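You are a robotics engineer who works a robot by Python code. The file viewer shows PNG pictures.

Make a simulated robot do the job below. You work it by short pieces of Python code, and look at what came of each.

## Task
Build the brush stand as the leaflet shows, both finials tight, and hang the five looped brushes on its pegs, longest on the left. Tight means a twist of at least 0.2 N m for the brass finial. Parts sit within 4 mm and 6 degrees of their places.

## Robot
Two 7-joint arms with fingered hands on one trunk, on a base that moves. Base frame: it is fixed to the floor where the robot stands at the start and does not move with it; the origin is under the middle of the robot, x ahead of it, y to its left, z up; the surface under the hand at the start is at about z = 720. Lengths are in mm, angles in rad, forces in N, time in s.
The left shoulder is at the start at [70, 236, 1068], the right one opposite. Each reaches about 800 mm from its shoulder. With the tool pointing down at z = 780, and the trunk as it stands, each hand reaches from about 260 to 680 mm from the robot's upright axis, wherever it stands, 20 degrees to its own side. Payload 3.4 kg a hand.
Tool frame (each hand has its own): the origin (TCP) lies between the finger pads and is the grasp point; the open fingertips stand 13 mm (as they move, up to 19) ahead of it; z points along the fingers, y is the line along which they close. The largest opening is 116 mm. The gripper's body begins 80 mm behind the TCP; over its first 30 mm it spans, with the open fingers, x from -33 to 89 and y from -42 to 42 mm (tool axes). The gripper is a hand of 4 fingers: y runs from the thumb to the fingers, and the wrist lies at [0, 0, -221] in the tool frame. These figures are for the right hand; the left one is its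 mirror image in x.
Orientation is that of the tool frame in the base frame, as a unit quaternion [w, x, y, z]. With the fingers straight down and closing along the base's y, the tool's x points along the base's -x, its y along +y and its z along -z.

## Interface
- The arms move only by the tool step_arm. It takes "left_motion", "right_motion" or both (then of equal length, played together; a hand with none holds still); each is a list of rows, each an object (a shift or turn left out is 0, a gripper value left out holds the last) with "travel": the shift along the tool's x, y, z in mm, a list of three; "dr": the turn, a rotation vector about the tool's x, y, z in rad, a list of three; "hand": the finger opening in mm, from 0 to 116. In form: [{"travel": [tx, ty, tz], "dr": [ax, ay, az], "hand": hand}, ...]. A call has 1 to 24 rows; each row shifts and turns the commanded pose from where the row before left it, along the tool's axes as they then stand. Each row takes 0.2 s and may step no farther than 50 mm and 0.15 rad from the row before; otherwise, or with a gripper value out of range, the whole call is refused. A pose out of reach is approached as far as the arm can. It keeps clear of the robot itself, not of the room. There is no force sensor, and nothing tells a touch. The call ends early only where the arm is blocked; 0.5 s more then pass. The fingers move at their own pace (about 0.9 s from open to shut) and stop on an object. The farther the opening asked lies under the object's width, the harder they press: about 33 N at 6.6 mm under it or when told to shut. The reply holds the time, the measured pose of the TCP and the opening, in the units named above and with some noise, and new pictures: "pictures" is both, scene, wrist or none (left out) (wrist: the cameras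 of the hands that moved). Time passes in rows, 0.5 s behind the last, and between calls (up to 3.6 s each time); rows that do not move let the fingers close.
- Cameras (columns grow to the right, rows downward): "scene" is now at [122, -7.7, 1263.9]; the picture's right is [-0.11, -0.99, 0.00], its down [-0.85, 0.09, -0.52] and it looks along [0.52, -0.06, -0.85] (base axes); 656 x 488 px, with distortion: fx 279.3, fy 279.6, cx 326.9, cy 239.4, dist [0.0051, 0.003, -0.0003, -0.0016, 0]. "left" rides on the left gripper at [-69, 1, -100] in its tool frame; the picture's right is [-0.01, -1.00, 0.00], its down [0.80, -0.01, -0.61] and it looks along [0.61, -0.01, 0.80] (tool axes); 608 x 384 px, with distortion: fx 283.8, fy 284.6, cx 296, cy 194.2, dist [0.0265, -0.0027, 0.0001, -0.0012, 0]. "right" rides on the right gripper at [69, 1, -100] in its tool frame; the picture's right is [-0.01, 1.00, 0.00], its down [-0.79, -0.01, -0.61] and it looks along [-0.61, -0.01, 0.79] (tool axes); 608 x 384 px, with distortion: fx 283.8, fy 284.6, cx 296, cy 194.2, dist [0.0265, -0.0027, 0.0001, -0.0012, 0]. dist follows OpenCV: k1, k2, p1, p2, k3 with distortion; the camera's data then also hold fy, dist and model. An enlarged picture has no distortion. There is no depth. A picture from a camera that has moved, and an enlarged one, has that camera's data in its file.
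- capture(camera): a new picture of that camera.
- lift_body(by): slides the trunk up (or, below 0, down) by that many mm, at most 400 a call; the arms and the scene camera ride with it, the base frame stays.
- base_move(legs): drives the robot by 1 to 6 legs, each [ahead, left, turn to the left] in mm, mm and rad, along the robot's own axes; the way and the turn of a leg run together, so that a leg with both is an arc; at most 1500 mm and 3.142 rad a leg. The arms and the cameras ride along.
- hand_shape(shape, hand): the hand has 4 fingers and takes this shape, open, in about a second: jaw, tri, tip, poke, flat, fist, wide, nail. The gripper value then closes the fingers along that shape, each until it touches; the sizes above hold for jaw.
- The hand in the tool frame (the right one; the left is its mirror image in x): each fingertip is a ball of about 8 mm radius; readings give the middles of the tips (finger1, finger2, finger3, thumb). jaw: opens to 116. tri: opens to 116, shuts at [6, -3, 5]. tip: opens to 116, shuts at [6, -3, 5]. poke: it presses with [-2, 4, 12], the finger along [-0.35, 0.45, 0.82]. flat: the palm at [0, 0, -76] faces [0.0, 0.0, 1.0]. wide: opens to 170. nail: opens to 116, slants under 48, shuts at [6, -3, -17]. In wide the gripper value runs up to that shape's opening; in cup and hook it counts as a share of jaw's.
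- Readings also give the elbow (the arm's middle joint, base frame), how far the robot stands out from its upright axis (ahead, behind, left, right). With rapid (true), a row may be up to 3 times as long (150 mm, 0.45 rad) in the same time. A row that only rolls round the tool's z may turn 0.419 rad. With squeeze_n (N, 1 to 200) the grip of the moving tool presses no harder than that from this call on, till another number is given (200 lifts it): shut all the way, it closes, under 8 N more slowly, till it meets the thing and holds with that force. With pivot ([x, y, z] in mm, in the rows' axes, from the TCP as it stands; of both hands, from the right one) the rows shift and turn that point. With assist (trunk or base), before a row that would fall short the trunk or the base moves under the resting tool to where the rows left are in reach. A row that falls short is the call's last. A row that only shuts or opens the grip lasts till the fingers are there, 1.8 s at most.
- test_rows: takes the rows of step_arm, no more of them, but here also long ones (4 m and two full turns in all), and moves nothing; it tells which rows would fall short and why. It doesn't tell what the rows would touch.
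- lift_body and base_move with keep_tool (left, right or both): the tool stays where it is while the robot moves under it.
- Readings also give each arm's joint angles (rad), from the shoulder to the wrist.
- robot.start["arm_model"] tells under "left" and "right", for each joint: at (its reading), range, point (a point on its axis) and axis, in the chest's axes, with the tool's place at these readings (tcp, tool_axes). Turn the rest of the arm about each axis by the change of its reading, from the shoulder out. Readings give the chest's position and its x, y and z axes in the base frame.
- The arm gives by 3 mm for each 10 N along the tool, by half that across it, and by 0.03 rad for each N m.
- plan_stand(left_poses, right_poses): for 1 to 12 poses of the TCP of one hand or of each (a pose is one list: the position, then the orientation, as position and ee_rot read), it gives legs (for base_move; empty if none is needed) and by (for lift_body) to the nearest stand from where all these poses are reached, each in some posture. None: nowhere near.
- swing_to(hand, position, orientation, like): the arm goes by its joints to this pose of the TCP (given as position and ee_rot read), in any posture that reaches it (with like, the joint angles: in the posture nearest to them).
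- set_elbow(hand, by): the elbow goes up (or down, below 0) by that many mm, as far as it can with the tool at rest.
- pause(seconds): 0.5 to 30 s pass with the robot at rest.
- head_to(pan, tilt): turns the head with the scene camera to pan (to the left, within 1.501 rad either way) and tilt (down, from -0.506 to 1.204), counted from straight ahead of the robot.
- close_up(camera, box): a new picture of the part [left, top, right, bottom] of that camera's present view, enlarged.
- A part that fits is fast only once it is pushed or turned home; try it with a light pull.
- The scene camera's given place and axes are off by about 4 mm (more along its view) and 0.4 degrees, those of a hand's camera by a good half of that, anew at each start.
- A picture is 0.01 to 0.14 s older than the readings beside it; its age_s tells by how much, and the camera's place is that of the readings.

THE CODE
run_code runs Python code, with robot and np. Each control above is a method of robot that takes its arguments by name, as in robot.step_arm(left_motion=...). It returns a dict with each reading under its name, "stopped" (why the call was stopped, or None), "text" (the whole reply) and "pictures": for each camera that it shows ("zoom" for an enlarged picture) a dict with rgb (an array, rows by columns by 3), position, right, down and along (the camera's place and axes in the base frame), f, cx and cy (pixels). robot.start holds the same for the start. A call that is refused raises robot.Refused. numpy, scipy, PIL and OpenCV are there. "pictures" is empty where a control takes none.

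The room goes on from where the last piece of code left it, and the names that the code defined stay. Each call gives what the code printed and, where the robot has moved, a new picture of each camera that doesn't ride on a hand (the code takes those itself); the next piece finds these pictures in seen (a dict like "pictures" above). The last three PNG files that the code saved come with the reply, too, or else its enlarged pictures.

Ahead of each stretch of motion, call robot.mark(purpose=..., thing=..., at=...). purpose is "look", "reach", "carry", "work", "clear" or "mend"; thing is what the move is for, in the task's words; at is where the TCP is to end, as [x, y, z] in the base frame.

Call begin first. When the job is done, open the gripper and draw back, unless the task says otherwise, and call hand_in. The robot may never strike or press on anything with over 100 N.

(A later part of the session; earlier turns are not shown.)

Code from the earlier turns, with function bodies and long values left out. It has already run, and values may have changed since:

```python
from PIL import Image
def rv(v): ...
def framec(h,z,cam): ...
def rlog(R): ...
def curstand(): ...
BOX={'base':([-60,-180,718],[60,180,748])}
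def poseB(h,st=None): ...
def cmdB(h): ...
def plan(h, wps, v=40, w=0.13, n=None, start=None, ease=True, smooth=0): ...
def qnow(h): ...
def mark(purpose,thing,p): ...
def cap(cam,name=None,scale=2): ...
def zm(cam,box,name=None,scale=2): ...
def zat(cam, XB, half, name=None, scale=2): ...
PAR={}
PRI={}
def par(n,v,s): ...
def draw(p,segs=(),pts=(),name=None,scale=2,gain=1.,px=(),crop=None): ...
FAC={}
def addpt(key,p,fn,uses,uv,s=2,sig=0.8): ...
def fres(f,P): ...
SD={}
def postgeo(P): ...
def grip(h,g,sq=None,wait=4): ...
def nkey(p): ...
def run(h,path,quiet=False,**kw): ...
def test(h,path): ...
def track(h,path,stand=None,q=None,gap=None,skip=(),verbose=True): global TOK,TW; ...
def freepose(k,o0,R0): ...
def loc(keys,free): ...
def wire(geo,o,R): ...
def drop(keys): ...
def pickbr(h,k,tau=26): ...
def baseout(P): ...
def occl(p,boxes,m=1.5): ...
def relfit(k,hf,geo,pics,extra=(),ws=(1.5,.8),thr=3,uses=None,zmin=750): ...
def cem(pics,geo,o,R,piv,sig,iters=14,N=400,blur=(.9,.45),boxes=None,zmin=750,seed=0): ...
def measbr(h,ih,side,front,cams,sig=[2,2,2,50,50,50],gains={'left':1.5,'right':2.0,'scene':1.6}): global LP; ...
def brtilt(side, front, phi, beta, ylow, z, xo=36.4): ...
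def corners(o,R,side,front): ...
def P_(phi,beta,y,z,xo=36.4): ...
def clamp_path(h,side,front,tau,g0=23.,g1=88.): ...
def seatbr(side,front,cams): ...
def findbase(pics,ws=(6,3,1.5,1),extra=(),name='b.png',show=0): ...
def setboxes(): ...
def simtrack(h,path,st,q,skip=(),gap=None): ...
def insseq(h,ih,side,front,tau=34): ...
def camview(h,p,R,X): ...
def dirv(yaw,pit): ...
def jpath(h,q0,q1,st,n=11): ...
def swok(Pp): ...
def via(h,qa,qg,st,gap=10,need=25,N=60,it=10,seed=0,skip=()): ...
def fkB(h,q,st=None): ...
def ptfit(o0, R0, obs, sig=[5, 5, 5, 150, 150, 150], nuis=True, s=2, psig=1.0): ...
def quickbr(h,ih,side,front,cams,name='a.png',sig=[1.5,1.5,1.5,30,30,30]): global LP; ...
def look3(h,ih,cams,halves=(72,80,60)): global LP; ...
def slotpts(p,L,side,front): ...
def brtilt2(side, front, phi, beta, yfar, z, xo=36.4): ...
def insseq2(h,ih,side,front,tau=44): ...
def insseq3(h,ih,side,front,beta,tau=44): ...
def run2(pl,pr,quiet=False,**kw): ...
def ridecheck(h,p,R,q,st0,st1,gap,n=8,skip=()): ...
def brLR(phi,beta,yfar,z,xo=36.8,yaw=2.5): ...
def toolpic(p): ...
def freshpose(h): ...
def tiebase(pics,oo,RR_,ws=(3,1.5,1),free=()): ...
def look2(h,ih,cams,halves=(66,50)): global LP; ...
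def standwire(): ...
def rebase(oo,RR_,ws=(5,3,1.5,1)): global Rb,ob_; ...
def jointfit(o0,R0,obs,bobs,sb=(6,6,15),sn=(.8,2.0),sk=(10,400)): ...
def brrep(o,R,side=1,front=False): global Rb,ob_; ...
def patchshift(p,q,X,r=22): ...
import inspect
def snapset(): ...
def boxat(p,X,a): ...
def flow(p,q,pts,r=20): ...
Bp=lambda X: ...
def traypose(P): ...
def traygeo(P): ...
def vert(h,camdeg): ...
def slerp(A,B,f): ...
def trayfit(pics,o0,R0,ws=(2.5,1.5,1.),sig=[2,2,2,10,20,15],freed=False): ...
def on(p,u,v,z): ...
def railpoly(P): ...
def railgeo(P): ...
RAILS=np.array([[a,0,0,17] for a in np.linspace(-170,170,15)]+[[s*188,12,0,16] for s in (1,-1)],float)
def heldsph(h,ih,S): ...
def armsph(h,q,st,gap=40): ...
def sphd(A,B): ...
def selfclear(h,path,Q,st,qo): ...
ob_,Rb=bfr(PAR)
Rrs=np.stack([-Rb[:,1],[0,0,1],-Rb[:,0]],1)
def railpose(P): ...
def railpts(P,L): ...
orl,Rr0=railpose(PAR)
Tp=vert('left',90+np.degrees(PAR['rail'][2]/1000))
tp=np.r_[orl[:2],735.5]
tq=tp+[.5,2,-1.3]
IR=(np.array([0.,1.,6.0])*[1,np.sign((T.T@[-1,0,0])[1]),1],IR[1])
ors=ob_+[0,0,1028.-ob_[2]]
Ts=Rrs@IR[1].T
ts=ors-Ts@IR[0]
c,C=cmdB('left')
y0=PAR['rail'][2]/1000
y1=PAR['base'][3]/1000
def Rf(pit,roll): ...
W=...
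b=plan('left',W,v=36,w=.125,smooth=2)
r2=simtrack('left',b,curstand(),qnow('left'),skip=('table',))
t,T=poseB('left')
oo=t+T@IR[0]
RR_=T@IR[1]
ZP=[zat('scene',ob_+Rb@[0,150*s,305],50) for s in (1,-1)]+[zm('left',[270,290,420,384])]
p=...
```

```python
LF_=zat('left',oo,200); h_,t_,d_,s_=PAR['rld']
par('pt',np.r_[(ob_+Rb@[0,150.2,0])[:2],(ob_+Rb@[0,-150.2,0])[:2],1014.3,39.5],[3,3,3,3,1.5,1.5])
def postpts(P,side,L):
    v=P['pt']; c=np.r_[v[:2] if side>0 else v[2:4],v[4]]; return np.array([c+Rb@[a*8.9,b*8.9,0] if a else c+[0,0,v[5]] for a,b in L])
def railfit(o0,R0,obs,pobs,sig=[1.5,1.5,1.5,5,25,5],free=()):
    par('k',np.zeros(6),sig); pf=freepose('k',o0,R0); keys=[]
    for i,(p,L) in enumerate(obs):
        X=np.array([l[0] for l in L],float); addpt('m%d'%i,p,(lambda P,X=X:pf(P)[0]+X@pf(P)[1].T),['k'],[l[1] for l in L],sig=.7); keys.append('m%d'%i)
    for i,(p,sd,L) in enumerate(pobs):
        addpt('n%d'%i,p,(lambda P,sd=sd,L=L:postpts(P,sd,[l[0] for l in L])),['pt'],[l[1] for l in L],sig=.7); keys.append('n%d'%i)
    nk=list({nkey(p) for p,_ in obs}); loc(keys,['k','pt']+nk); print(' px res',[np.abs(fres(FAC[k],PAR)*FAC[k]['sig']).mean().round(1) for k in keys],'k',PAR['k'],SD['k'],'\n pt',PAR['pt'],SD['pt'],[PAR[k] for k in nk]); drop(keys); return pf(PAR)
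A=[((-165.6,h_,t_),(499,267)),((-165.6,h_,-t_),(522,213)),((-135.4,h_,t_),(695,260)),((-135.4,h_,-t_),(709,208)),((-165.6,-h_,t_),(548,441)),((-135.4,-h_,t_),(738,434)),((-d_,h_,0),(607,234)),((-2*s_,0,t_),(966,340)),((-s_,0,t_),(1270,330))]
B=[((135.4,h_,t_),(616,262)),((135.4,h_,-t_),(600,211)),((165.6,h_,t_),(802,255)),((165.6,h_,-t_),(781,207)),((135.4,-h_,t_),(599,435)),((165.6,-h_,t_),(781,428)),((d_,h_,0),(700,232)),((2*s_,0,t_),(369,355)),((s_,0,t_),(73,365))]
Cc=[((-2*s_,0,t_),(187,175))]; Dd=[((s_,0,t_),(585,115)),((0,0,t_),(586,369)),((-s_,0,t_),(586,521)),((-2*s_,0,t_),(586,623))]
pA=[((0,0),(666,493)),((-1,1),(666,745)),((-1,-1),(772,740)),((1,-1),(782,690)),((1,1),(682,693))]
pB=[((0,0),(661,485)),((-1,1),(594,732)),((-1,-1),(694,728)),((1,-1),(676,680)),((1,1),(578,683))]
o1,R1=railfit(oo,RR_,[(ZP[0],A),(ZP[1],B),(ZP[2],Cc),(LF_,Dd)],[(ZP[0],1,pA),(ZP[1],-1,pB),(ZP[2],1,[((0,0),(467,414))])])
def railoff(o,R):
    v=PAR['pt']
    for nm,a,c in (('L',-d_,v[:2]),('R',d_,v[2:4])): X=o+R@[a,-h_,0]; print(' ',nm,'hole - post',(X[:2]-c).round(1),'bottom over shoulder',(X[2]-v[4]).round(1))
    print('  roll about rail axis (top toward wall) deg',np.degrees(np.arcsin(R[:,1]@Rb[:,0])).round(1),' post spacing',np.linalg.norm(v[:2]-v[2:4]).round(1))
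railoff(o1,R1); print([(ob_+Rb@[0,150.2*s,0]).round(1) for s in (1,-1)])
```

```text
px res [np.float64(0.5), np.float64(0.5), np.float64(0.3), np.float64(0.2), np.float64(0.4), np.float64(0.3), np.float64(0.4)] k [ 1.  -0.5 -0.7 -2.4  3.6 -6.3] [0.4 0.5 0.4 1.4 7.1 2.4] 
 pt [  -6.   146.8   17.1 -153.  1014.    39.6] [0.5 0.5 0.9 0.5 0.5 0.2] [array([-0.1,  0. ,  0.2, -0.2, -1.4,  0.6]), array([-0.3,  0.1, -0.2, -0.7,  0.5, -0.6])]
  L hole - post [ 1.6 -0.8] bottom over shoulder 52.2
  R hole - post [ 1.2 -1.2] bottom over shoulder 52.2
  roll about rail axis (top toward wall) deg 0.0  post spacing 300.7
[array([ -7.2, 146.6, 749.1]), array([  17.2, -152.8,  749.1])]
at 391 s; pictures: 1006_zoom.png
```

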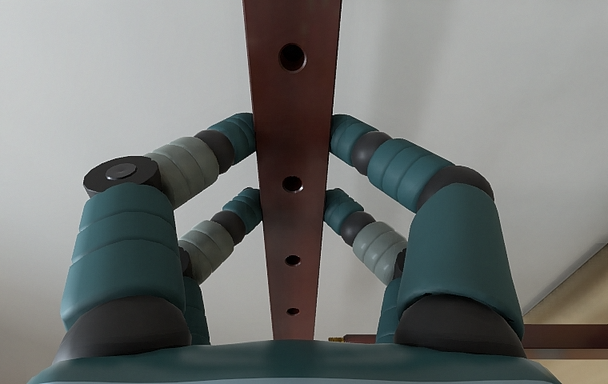

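```python
t,T=poseB('left'); IR=(T.T@(o1-t),T.T@R1); c,C=cmdB('left'); c1=c+[-1.4,1.0,0]
run('left',[[c1+[0,0,-z],C,12.] for z in (3,8,12,16,20,24,27,30)])
t,T=poseB('left'); oo=t+T@IR[0]; RR_=T@IR[1]; railoff(oo,RR_)
ZP=[zat('scene',ob_+Rb@[0,150*s,290],50) for s in (1,-1)]
Image.fromarray(np.hstack([draw(p,wire(railgeo(PAR),oo,RR_)+standwire(),scale=2,gain=1.5,crop=[300,150,1000,850]) for p in ZP])).save('a.png'); draw(zat('left',oo,200),wire(railgeo(PAR),oo,RR_),name='b.png',scale=1.5)
```

```text
left t 393.4 at [  -2.2   -3.7 1051.3] err [ 0.2 -1.1  2.3] rot err mrad [-7.8 -4.6  0.8] gap 23.5 q [1.58, 0.33, -1.76, 1.49, -0.05, -1.24, 1.78] elb [-374.  239. 1108.] chest z 1110.1
  L hole - post [-0.5 -0.5] bottom over shoulder 22.3
  R hole - post [-0.9 -0.9] bottom over shoulder 25.4
  roll about rail axis (top toward wall) deg -0.0  post spacing 300.7
at 394 s; pictures: scene, a.png, b.png
```

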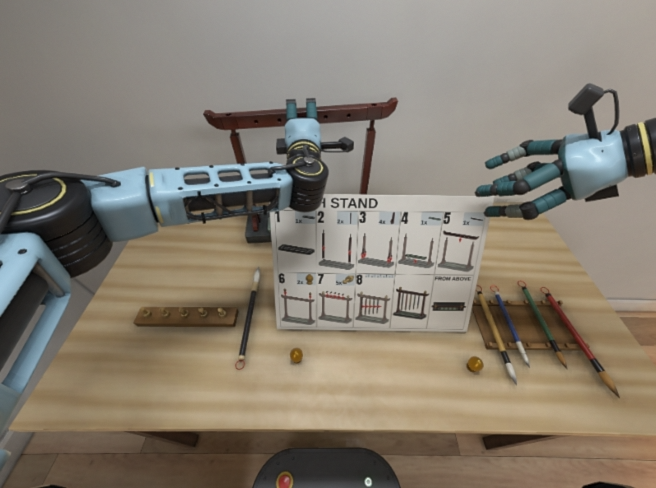

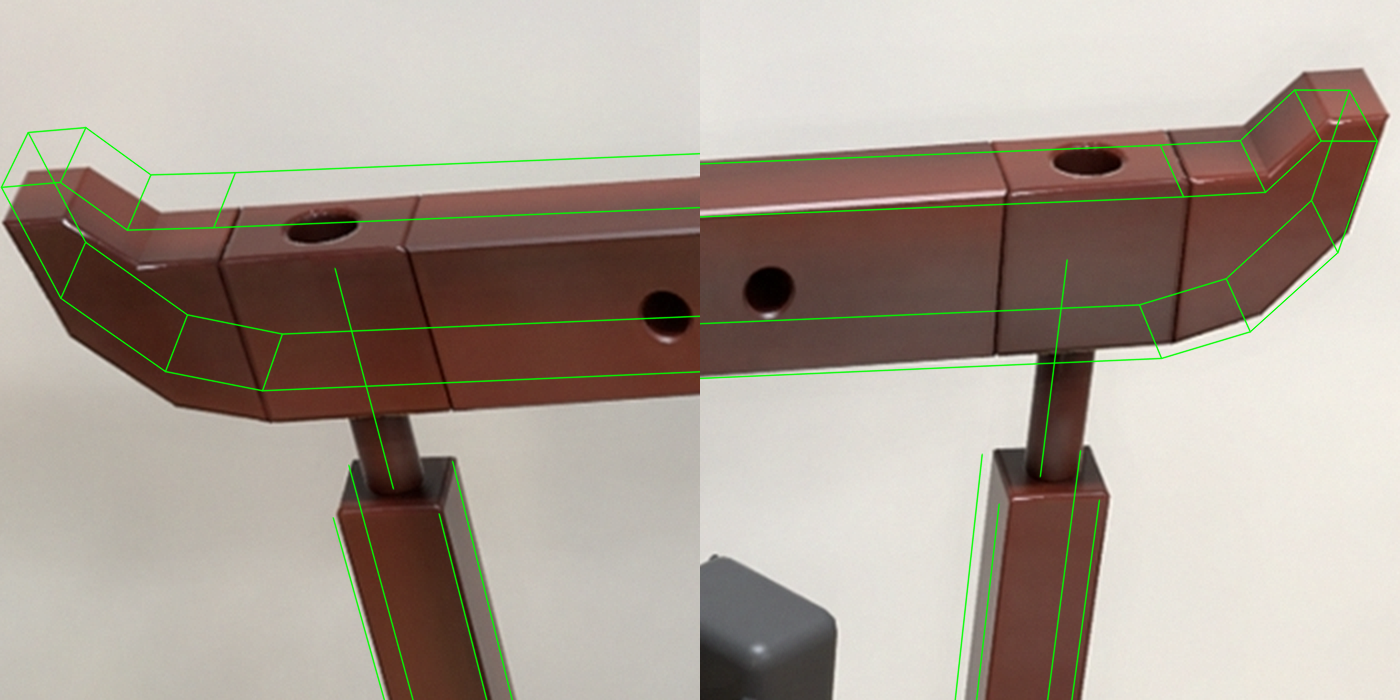

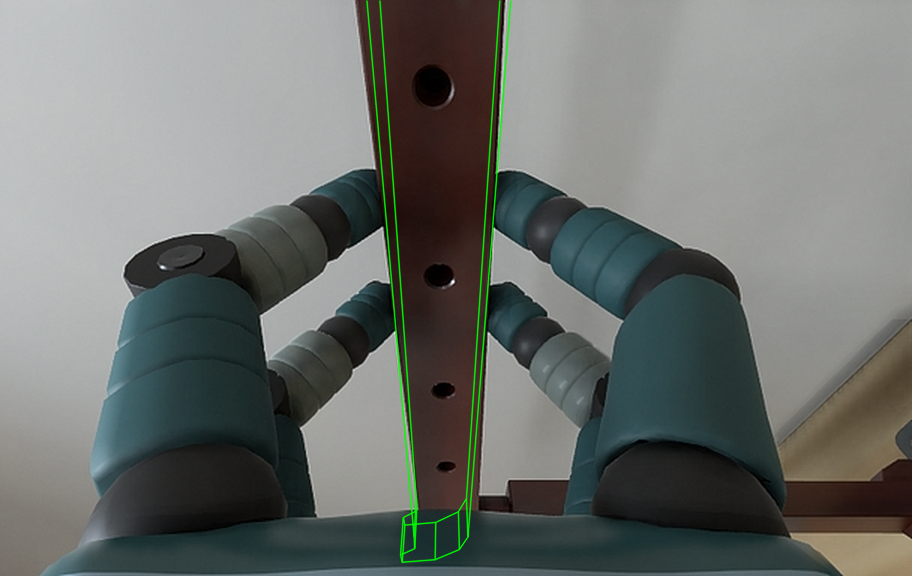

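```python
ZP=[zat('scene',ob_+Rb@[0,150*s,295],50) for s in (1,-1)]+[zat('left',oo,200)]
for p,n in zip(ZP,'abc'): draw(p,name=n+'.png',scale=2,gain=1.6)
```

```text
at 398 s; pictures: a.png, b.png, c.png
```

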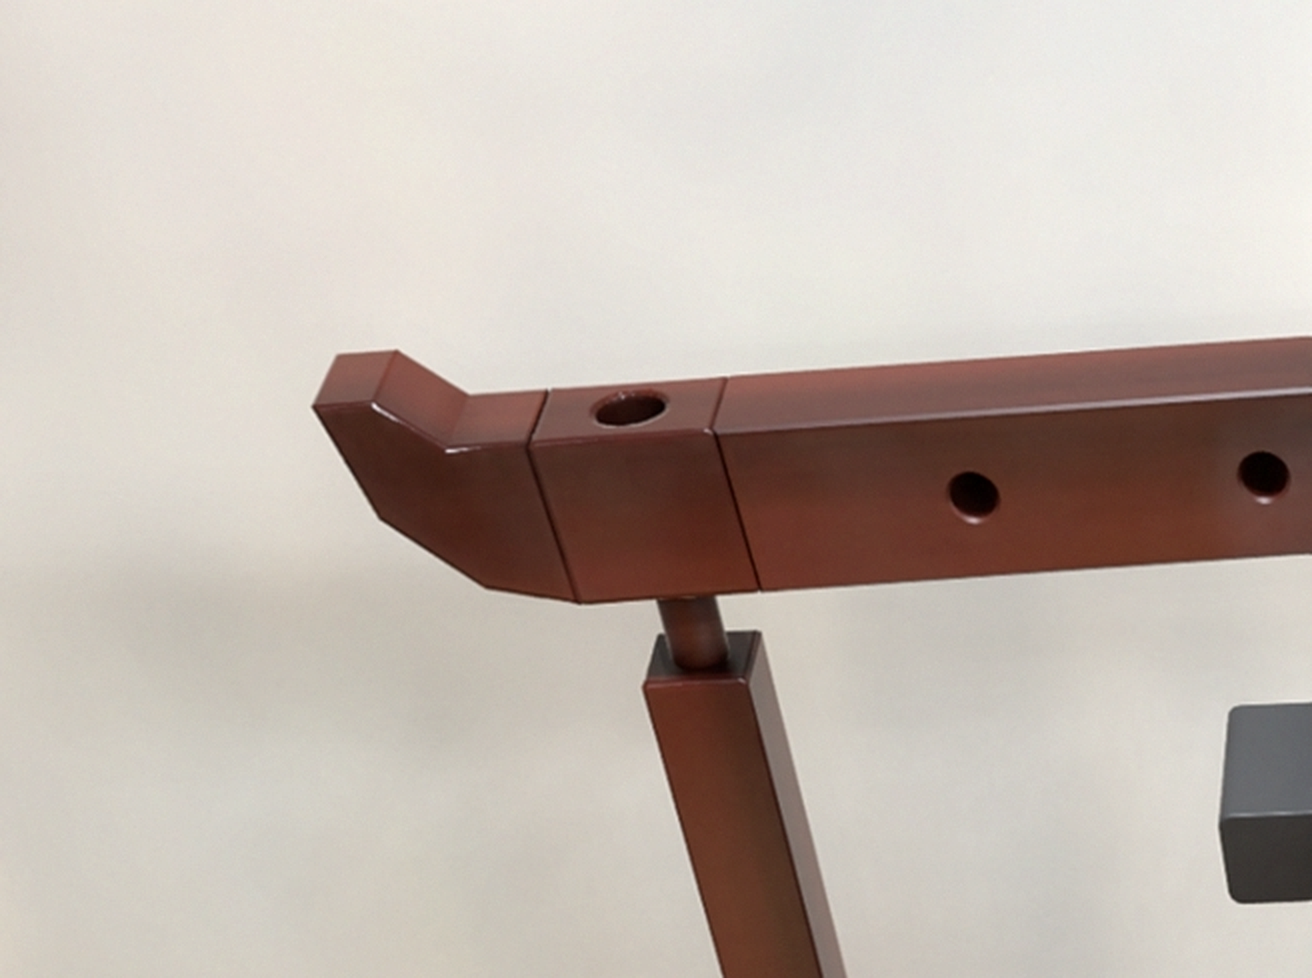

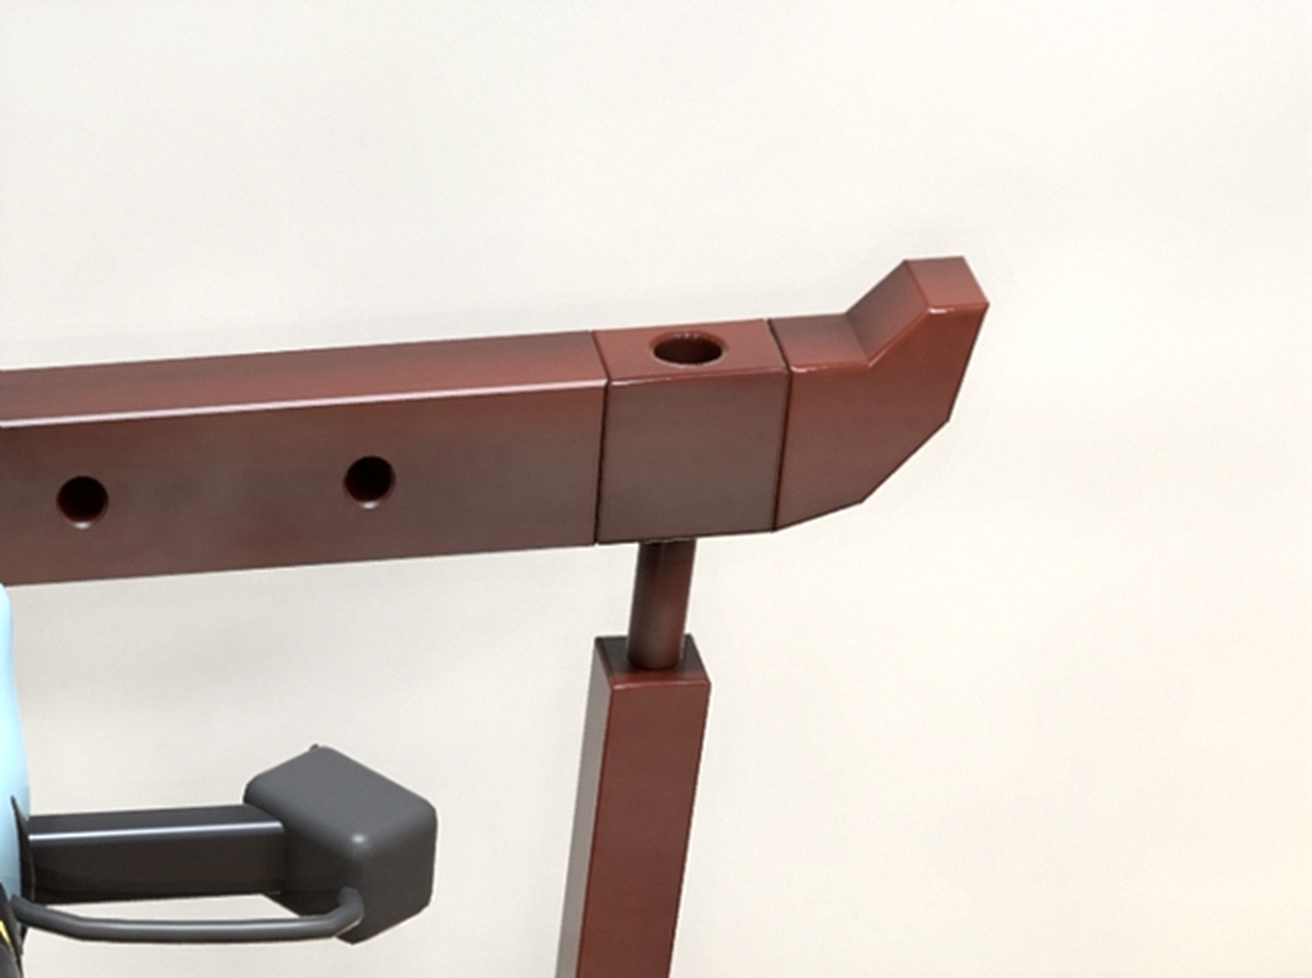

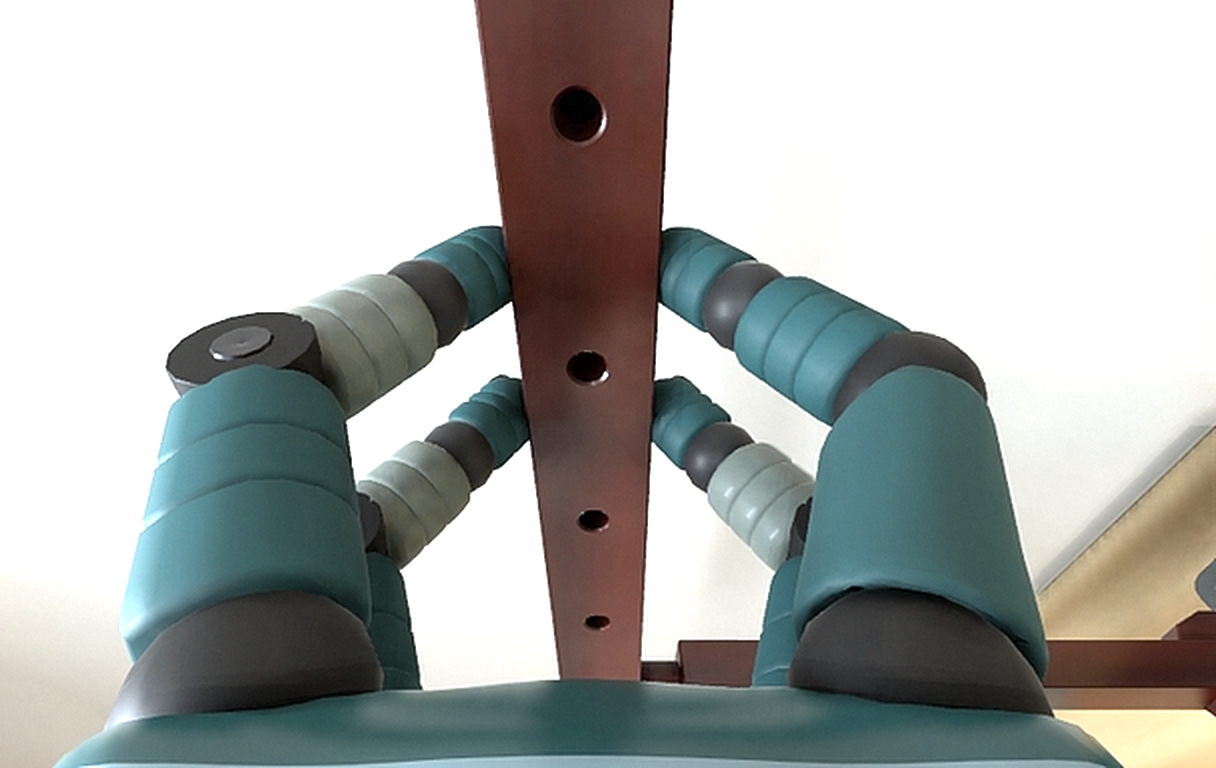

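```python
A=[((-165.6,h_,t_),(530,446)),((-165.6,h_,-t_),(550,389)),((-135.4,h_,t_),(714,432)),((-135.4,h_,-t_),(727,377)),((-165.6,-h_,t_),(580,604)),((-135.4,-h_,t_),(760,592)),((-d_,h_,0),(630,410)),((-2*s_,0,t_),(974,497)),((-s_,0,t_),(1264,476))]
B=[((135.4,h_,t_),(607,383)),((135.4,h_,-t_),(593,331)),((165.6,h_,t_),(790,370)),((165.6,h_,-t_),(768,319)),((135.4,-h_,t_),(595,545)),((165.6,-h_,t_),(774,531)),((d_,h_,0),(688,350)),((2*s_,0,t_),(370,482)),((s_,0,t_),(82,502))]
Dd=[((s_,0,t_),(578,114)),((0,0,t_),(587,369)),((-s_,0,t_),(593,520)),((-2*s_,0,t_),(597,623))]
pA=[((-1,1),(643,686)),((-1,-1),(749,680)),((1,-1),(761,631)),((1,1),(659,635))]
pB=[((-1,1),(611,686)),((-1,-1),(711,682)),((1,-1),(692,634)),((1,1),(595,637))]
PRI['pt']=(PAR['pt'].copy(),np.array([2,2,2,2,.3,.2]))
o2,R2=railfit(oo,RR_,[(ZP[0],A),(ZP[1],B),(ZP[2],Dd)],[(ZP[0],1,pA),(ZP[1],-1,pB),(ZP[2],1,[((1,-1),(679,641))])],sig=[1.5,1.5,1.5,30,25,8])
railoff(o2,R2)
```

```text
px res [np.float64(0.4), np.float64(0.4), np.float64(0.3), np.float64(0.3), np.float64(0.1), np.float64(0.8)] k [ -2.1   0.5  -1.1 -28.6  -2.9  -3. ] [0.4 0.5 0.3 1.7 7.2 2.9] 
 pt [  -6.8  146.7   17.2 -153.6 1014.3   39.6] [0.7 0.6 0.9 0.5 0.3 0.2] [array([-0.2, -0. , -0.1,  0.5, -1.4, -0.5]), array([ 0.6, -0.3,  0.1,  0.7,  1.2, -0.7])]
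  L hole - post [-1.2 -0.4] bottom over shoulder 16.7
  R hole - post [-3.5 -0.1] bottom over shoulder 28.5
  roll about rail axis (top toward wall) deg -0.0  post spacing 301.3
at 398 s; pictures: none, as the robot has not moved
```

```python
c,C=cmdB('left'); Y=lambda a:rv([0,0,a/1000])@C
run('left',[[c+[0,0,2.5],C,12.],[c+[.4,0,4.5],Y(2),12.],[c+[.9,0,4.5],Y(5),12.],[c+[1.4,0,4],Y(8),12.],[c+[1.5,0,2],Y(9),12.],[c+[1.5,0,0],Y(9),12.],[c+[1.5,0,-2],Y(9),12.]])
t,T=poseB('left'); oo=t+T@IR[0]; RR_=T@IR[1]; railoff(oo,RR_)
ZP=[zat('scene',ob_+Rb@[0,150*s,290],50) for s in (1,-1)]
Image.fromarray(np.hstack([draw(p,wire(railgeo(PAR),oo,RR_)+standwire(),scale=2,gain=1.5,crop=[300,150,1000,850]) for p in ZP])).save('a.png'); draw(zat('left',oo,200),wire(railgeo(PAR),oo,RR_),name='b.png',scale=1.5)
```

```text
left t 403.0 at [  -1.8   -4.5 1047.9] err [-0.9 -1.9  0.9] rot err mrad [-10.8  -3.6  -1.3] gap 22.4 q [1.57, 0.31, -1.77, 1.47, -0.05, -1.24, 1.79] elb [-371.  239. 1108.] chest z 1111.6
  L hole - post [-0.3 -1.4] bottom over shoulder 18.3
  R hole - post [ 0.4 -1. ] bottom over shoulder 22.2
  roll about rail axis (top toward wall) deg 0.1  post spacing 301.3
at 403 s; pictures: scene, a.png, b.png
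```

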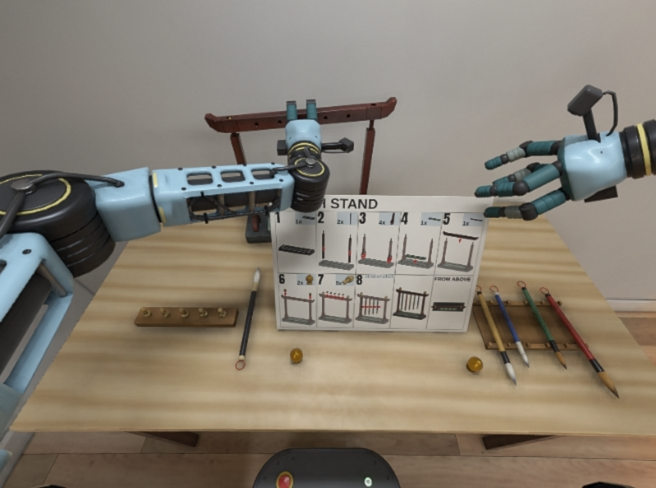

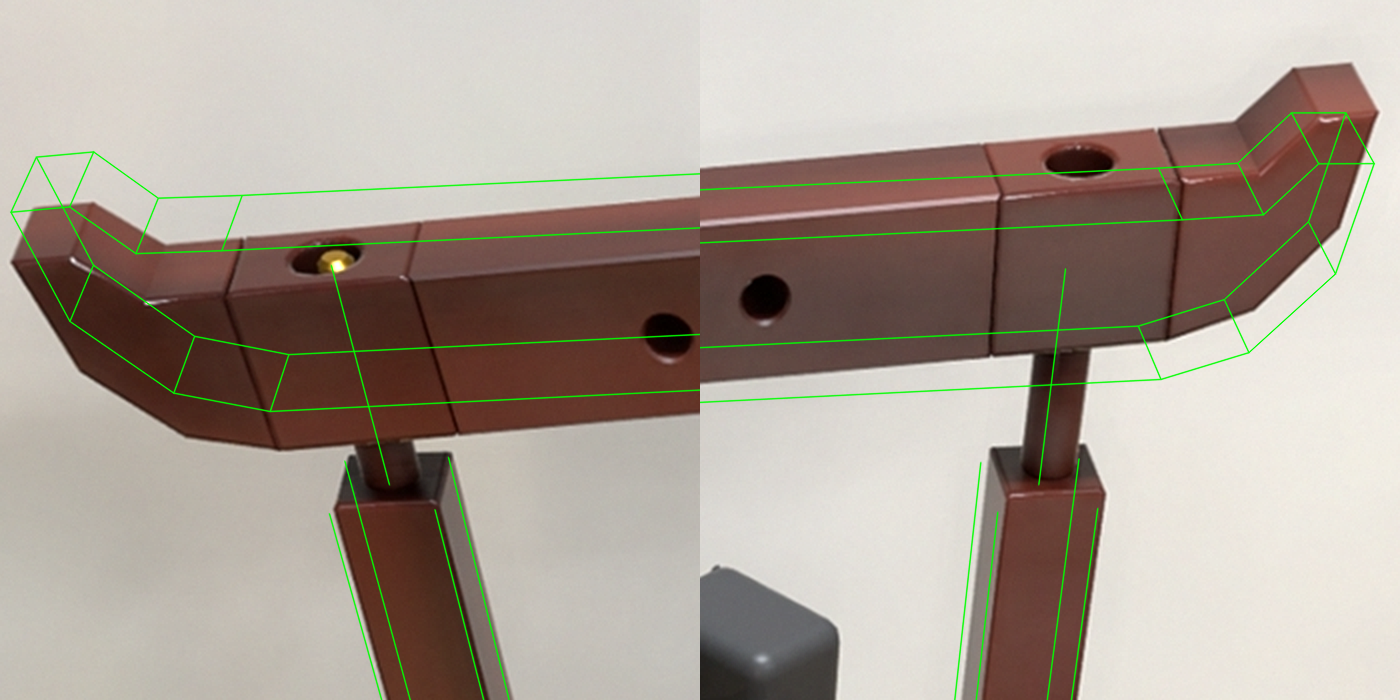

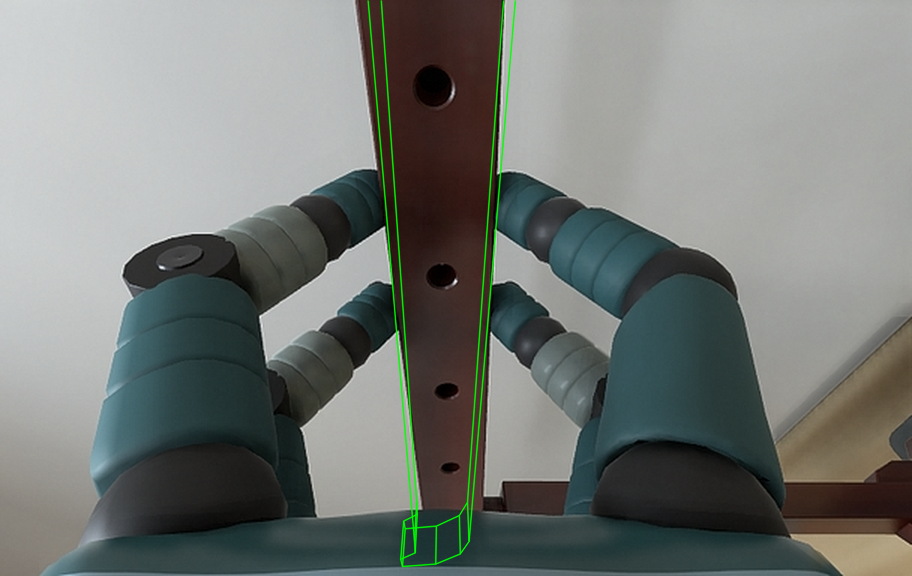

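```python
for p in ZP: print(np.round(p['position'],2),np.round(p['along'],4).tolist(),np.round(p['right'],4).tolist(),p['f'],p['cx'],p['cy'])
ZP=[zat('scene',ob_+Rb@[0,150*s,295],50) for s in (1,-1)]+[zat('left',oo,200)]
for p in ZP[:2]: print(np.round(p['position'],2),np.round(p['along'],4).tolist(),np.round(p['right'],4).tolist(),p['f'],p['cx'],p['cy'])
for p,n in zip(ZP[:2],'ab'): draw(p,name=n+'.png',scale=2,gain=1.6)
cap('right','c.png',1.5)
```

```text
[ 137.4 -147.1 1320.4] [0.6522, 0.0878, -0.7529] [0.1321, -0.9912, -0.0012] 1752.7 923.4 965.3
[ 137.4 -147.1 1320.4] [0.6522, 0.0878, -0.7529] [0.1321, -0.9912, -0.0012] 1744.5 49.1 994.2
[ 137.5 -147.1 1320.4] [0.6522, 0.0878, -0.753] [0.1321, -0.9912, -0.0011] 1752.7 929.6 977.6
[ 137.5 -147.1 1320.4] [0.6522, 0.0878, -0.753] [0.1321, -0.9912, -0.0011] 1744.5 49.1 1006.7
at 408 s; pictures: a.png, b.png, c.png
```

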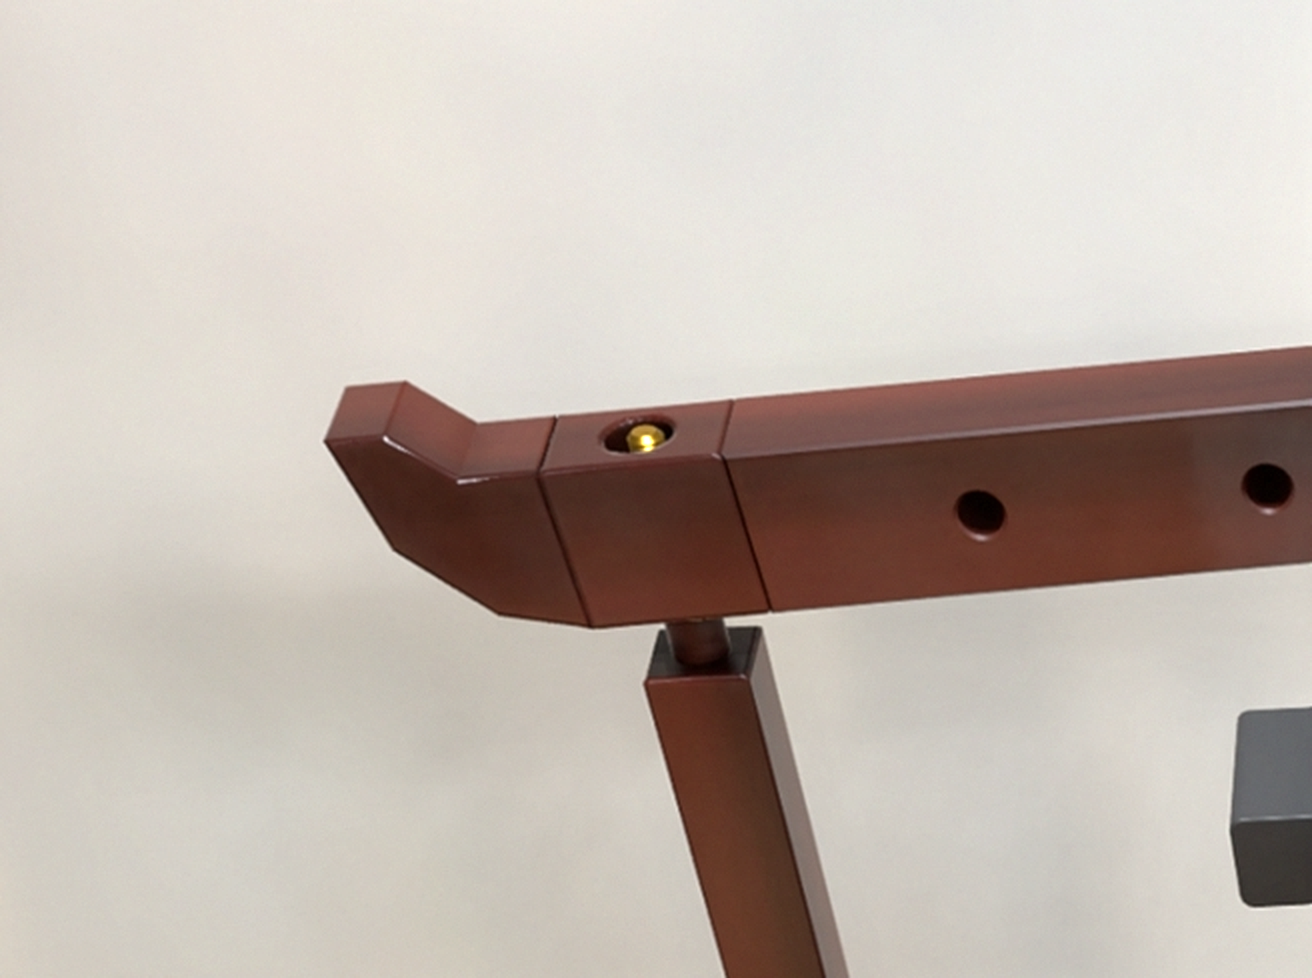

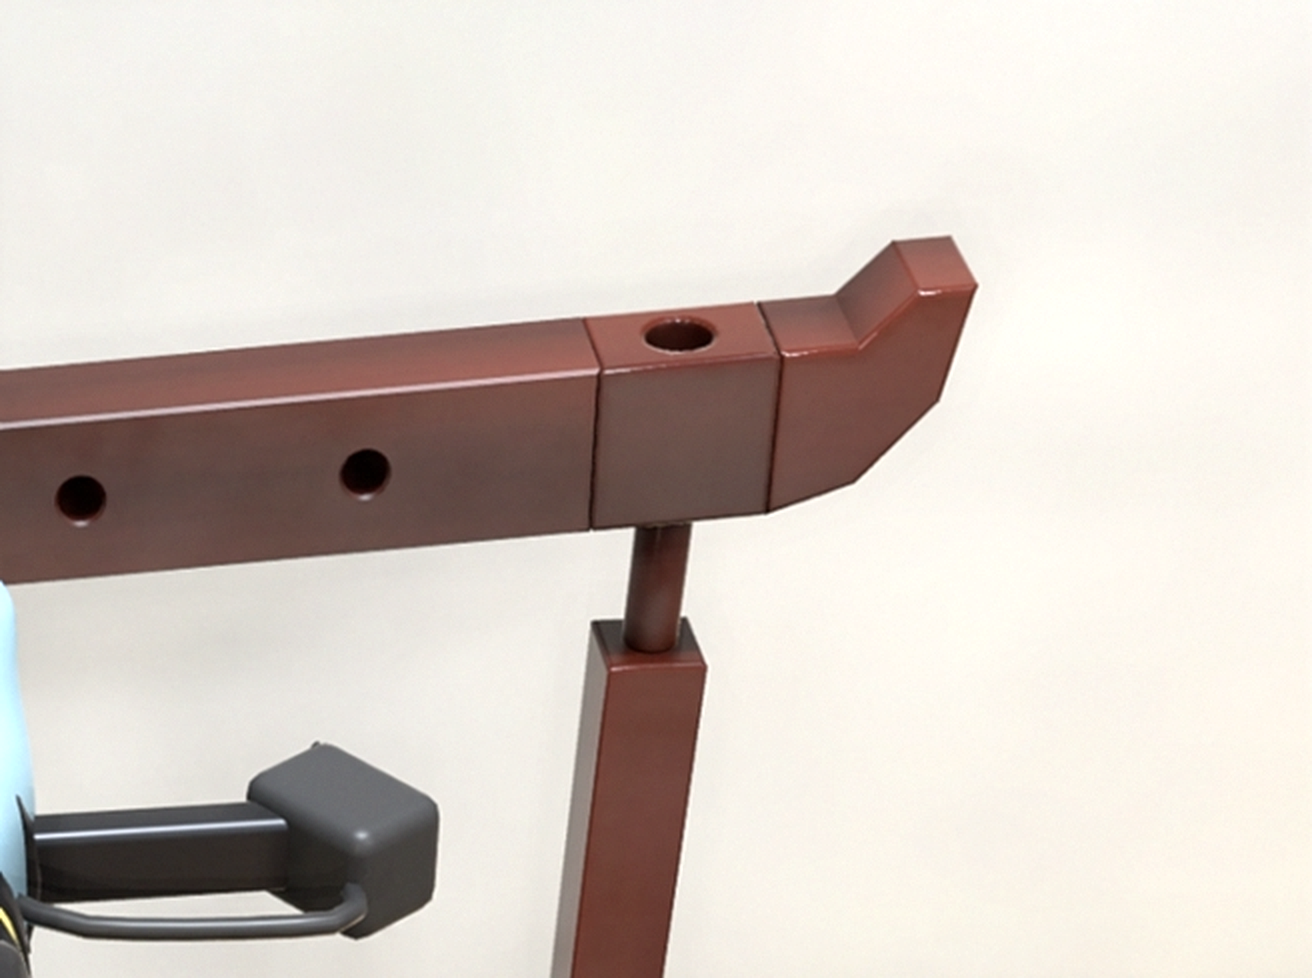

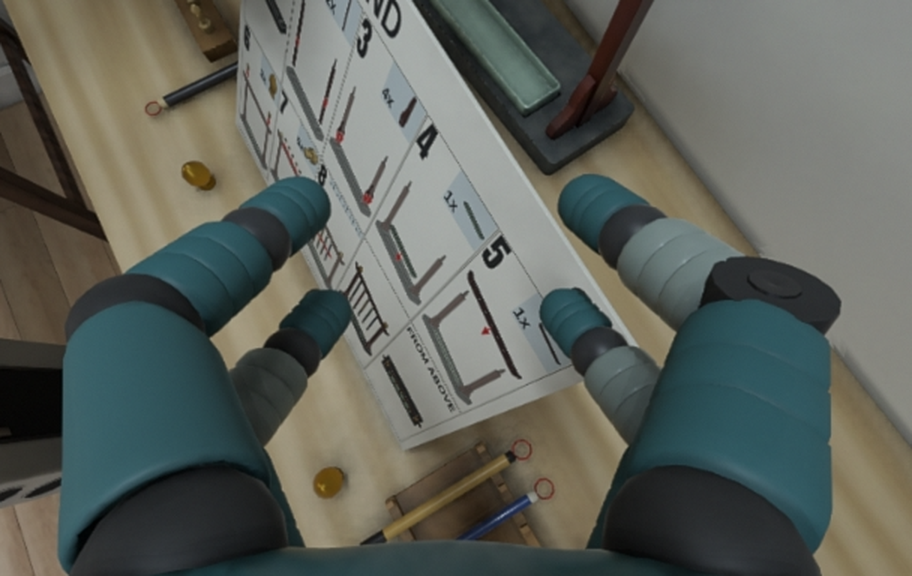

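```python
A=[((-165.6,h_,t_),(540,475)),((-165.6,h_,-t_),(557,415)),((-135.4,h_,t_),(722,457)),((-135.4,h_,-t_),(733,400)),((-165.6,-h_,t_),(591,629)),((-135.4,-h_,t_),(771,612)),((-d_,h_,0),(638,435)),((-2*s_,0,t_),(981,514)),((-s_,0,t_),(1268,488))]
B=[((135.4,h_,t_),(598,372)),((135.4,h_,-t_),(584,319)),((165.6,h_,t_),(780,355)),((165.6,h_,-t_),(757,302)),((135.4,-h_,t_),(591,531)),((165.6,-h_,t_),(768,514)),((d_,h_,0),(678,335)),((2*s_,0,t_),(365,474)),((s_,0,t_),(80,501))]
Dd=[((s_,0,t_),(579,115)),((0,0,t_),(589,369)),((-s_,0,t_),(596,521)),((-2*s_,0,t_),(600,623))]
pA=[((0,0),(646,430)),((-1,1),(645,682)),((-1,-1),(750,677)),((1,-1),(762,628)),((1,1),(661,631))]
pB=[((-1,1),(608,669)),((-1,-1),(707,666)),((1,-1),(689,618)),((1,1),(591,621))]
o2,R2=railfit(oo,RR_,[(ZP[0],A),(ZP[1],B),(ZP[2],Dd)],[(ZP[0],1,pA),(ZP[1],-1,pB),(ZP[2],1,[((1,-1),(670,643))])],sig=[1.5,1.5,1.5,50,25,8])
railoff(o2,R2)
BOX['rail']=(np.array([-22,-202,1020.]),np.array([32,196,1080.]))
st=curstand()
for tcp,yaw,pit in (((-40,-270,1075),70,8),((-50,-260,1080),60,10),((-60,-240,1085),50,12),((-20,-290,1070),80,5)):
    R=framec('right',dirv(yaw,pit),[0,0,1]); pth=plan('right',[(np.array(tcp,float),R,60.)],v=40); print(tcp,yaw,pit); q=track('right',pth); print('   ',camview('right',np.array(tcp,float),R,np.array([[17,-153,1014.],[17,-153,1070.],[20,-197,1075.]])) if False else '',selfclear('right',pth[-1:],[q],st,qnow('left')))
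```

```text
px res [np.float64(0.4), np.float64(0.5), np.float64(0.6), np.float64(0.3), np.float64(0.2), np.float64(0.5)] k [ -0.2   1.7  -0.5 -39.3 -20.3   3.1] [0.4 0.5 0.3 1.8 7.5 3. ] 
 pt [  -7.2  146.7   20.  -153.4 1014.2   39.6] [0.7 0.5 0.9 0.5 0.3 0.2] [array([-0.3, -0. ,  0.2, -0.3, -1.8,  1.1]), array([ 0.4, -0.2, -0.4, -0.2,  1.2, -1. ])]
  L hole - post [-0.3 -0.4] bottom over shoulder 11.7
  R hole - post [-2.   0.2] bottom over shoulder 27.9
  roll about rail axis (top toward wall) deg -0.9  post spacing 301.3
(-40, -270, 1075) 70 8
  track 7 rows; ik fails [] end q [1.18, 0.6, -0.55, 0.81, -1.02, 1.34, -2.82] {'leaf': (49, 'hand', 0)}
     {'trunk': 999, 'own': 999, 'other': 999, 'hand-other': 141}
(-50, -260, 1080) 60 10
  track 6 rows; ik fails [] end q [1.0, 0.75, -0.54, 1.24, -1.1, 1.04, -2.56] {'leaf': (49, 'hand', 0)}
     {'trunk': 999, 'own': 999, 'other': 999, 'hand-other': 125}
(-60, -240, 1085) 50 12
  track 6 rows; ik fails [] end q [0.94, 0.87, -0.6, 1.55, -1.33, 0.78, -2.2] {'leaf': (50, 'hand', 0), 'rail': (52, 'hand', 5)}
     {'trunk': 999, 'own': 999, 'other': 999, 'hand-other': 100}
(-20, -290, 1070) 80 5
  track 7 rows; ik fails [5, 6] end q [1.52, 0.37, -0.38, 0.05, -1.28, 1.75, -3.0] {'leaf': (47, 'hand', 0)}
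     {'trunk': 999, 'own': 999, 'other': 999, 'hand-other': 152}
at 408 s; pictures: none, as the robot has not moved
```

```python
R=framec('right',dirv(62,10),[0,0,1]); pr=np.array([-42,-265,1072.]); pth=plan('right',[(pr,R,70.)],v=40); track('right',pth); assert TOK and TW>20 and test('right',pth)
mark('look','rail, right joint',pr); run('right',pth)
ZP=[zat('scene',ob_+Rb@[0,150*s,295],50) for s in (1,-1)]+[zat('left',oo,200),zat('right',ob_+Rb@[0,-150,295],70)]
draw(ZP[1],name='a.png',scale=2,gain=1.6); draw(ZP[3],name='b.png',scale=2,gain=1.6); draw(ZP[0],name='c.png',scale=2,gain=1.6)
```

```text
track 7 rows; ik fails [] end q [1.04, 0.71, -0.54, 1.12, -1.08, 1.11, -2.64] {'leaf': (48, 'hand', 0), 'rail': (57, 'hand', 6)}
every row is in reach
right t 412.0 at [ -43.4 -262.3 1073.1] err [-1.4  2.7  1.1] rot err mrad [-3.6  0.7  1.4] gap 69.1 q [1.04, 0.74, -0.57, 1.16, -1.06, 1.09, -2.63] elb [-442. -468. 1026.] chest z 1110.4
at 412 s; pictures: scene, a.png, b.png, c.png
```

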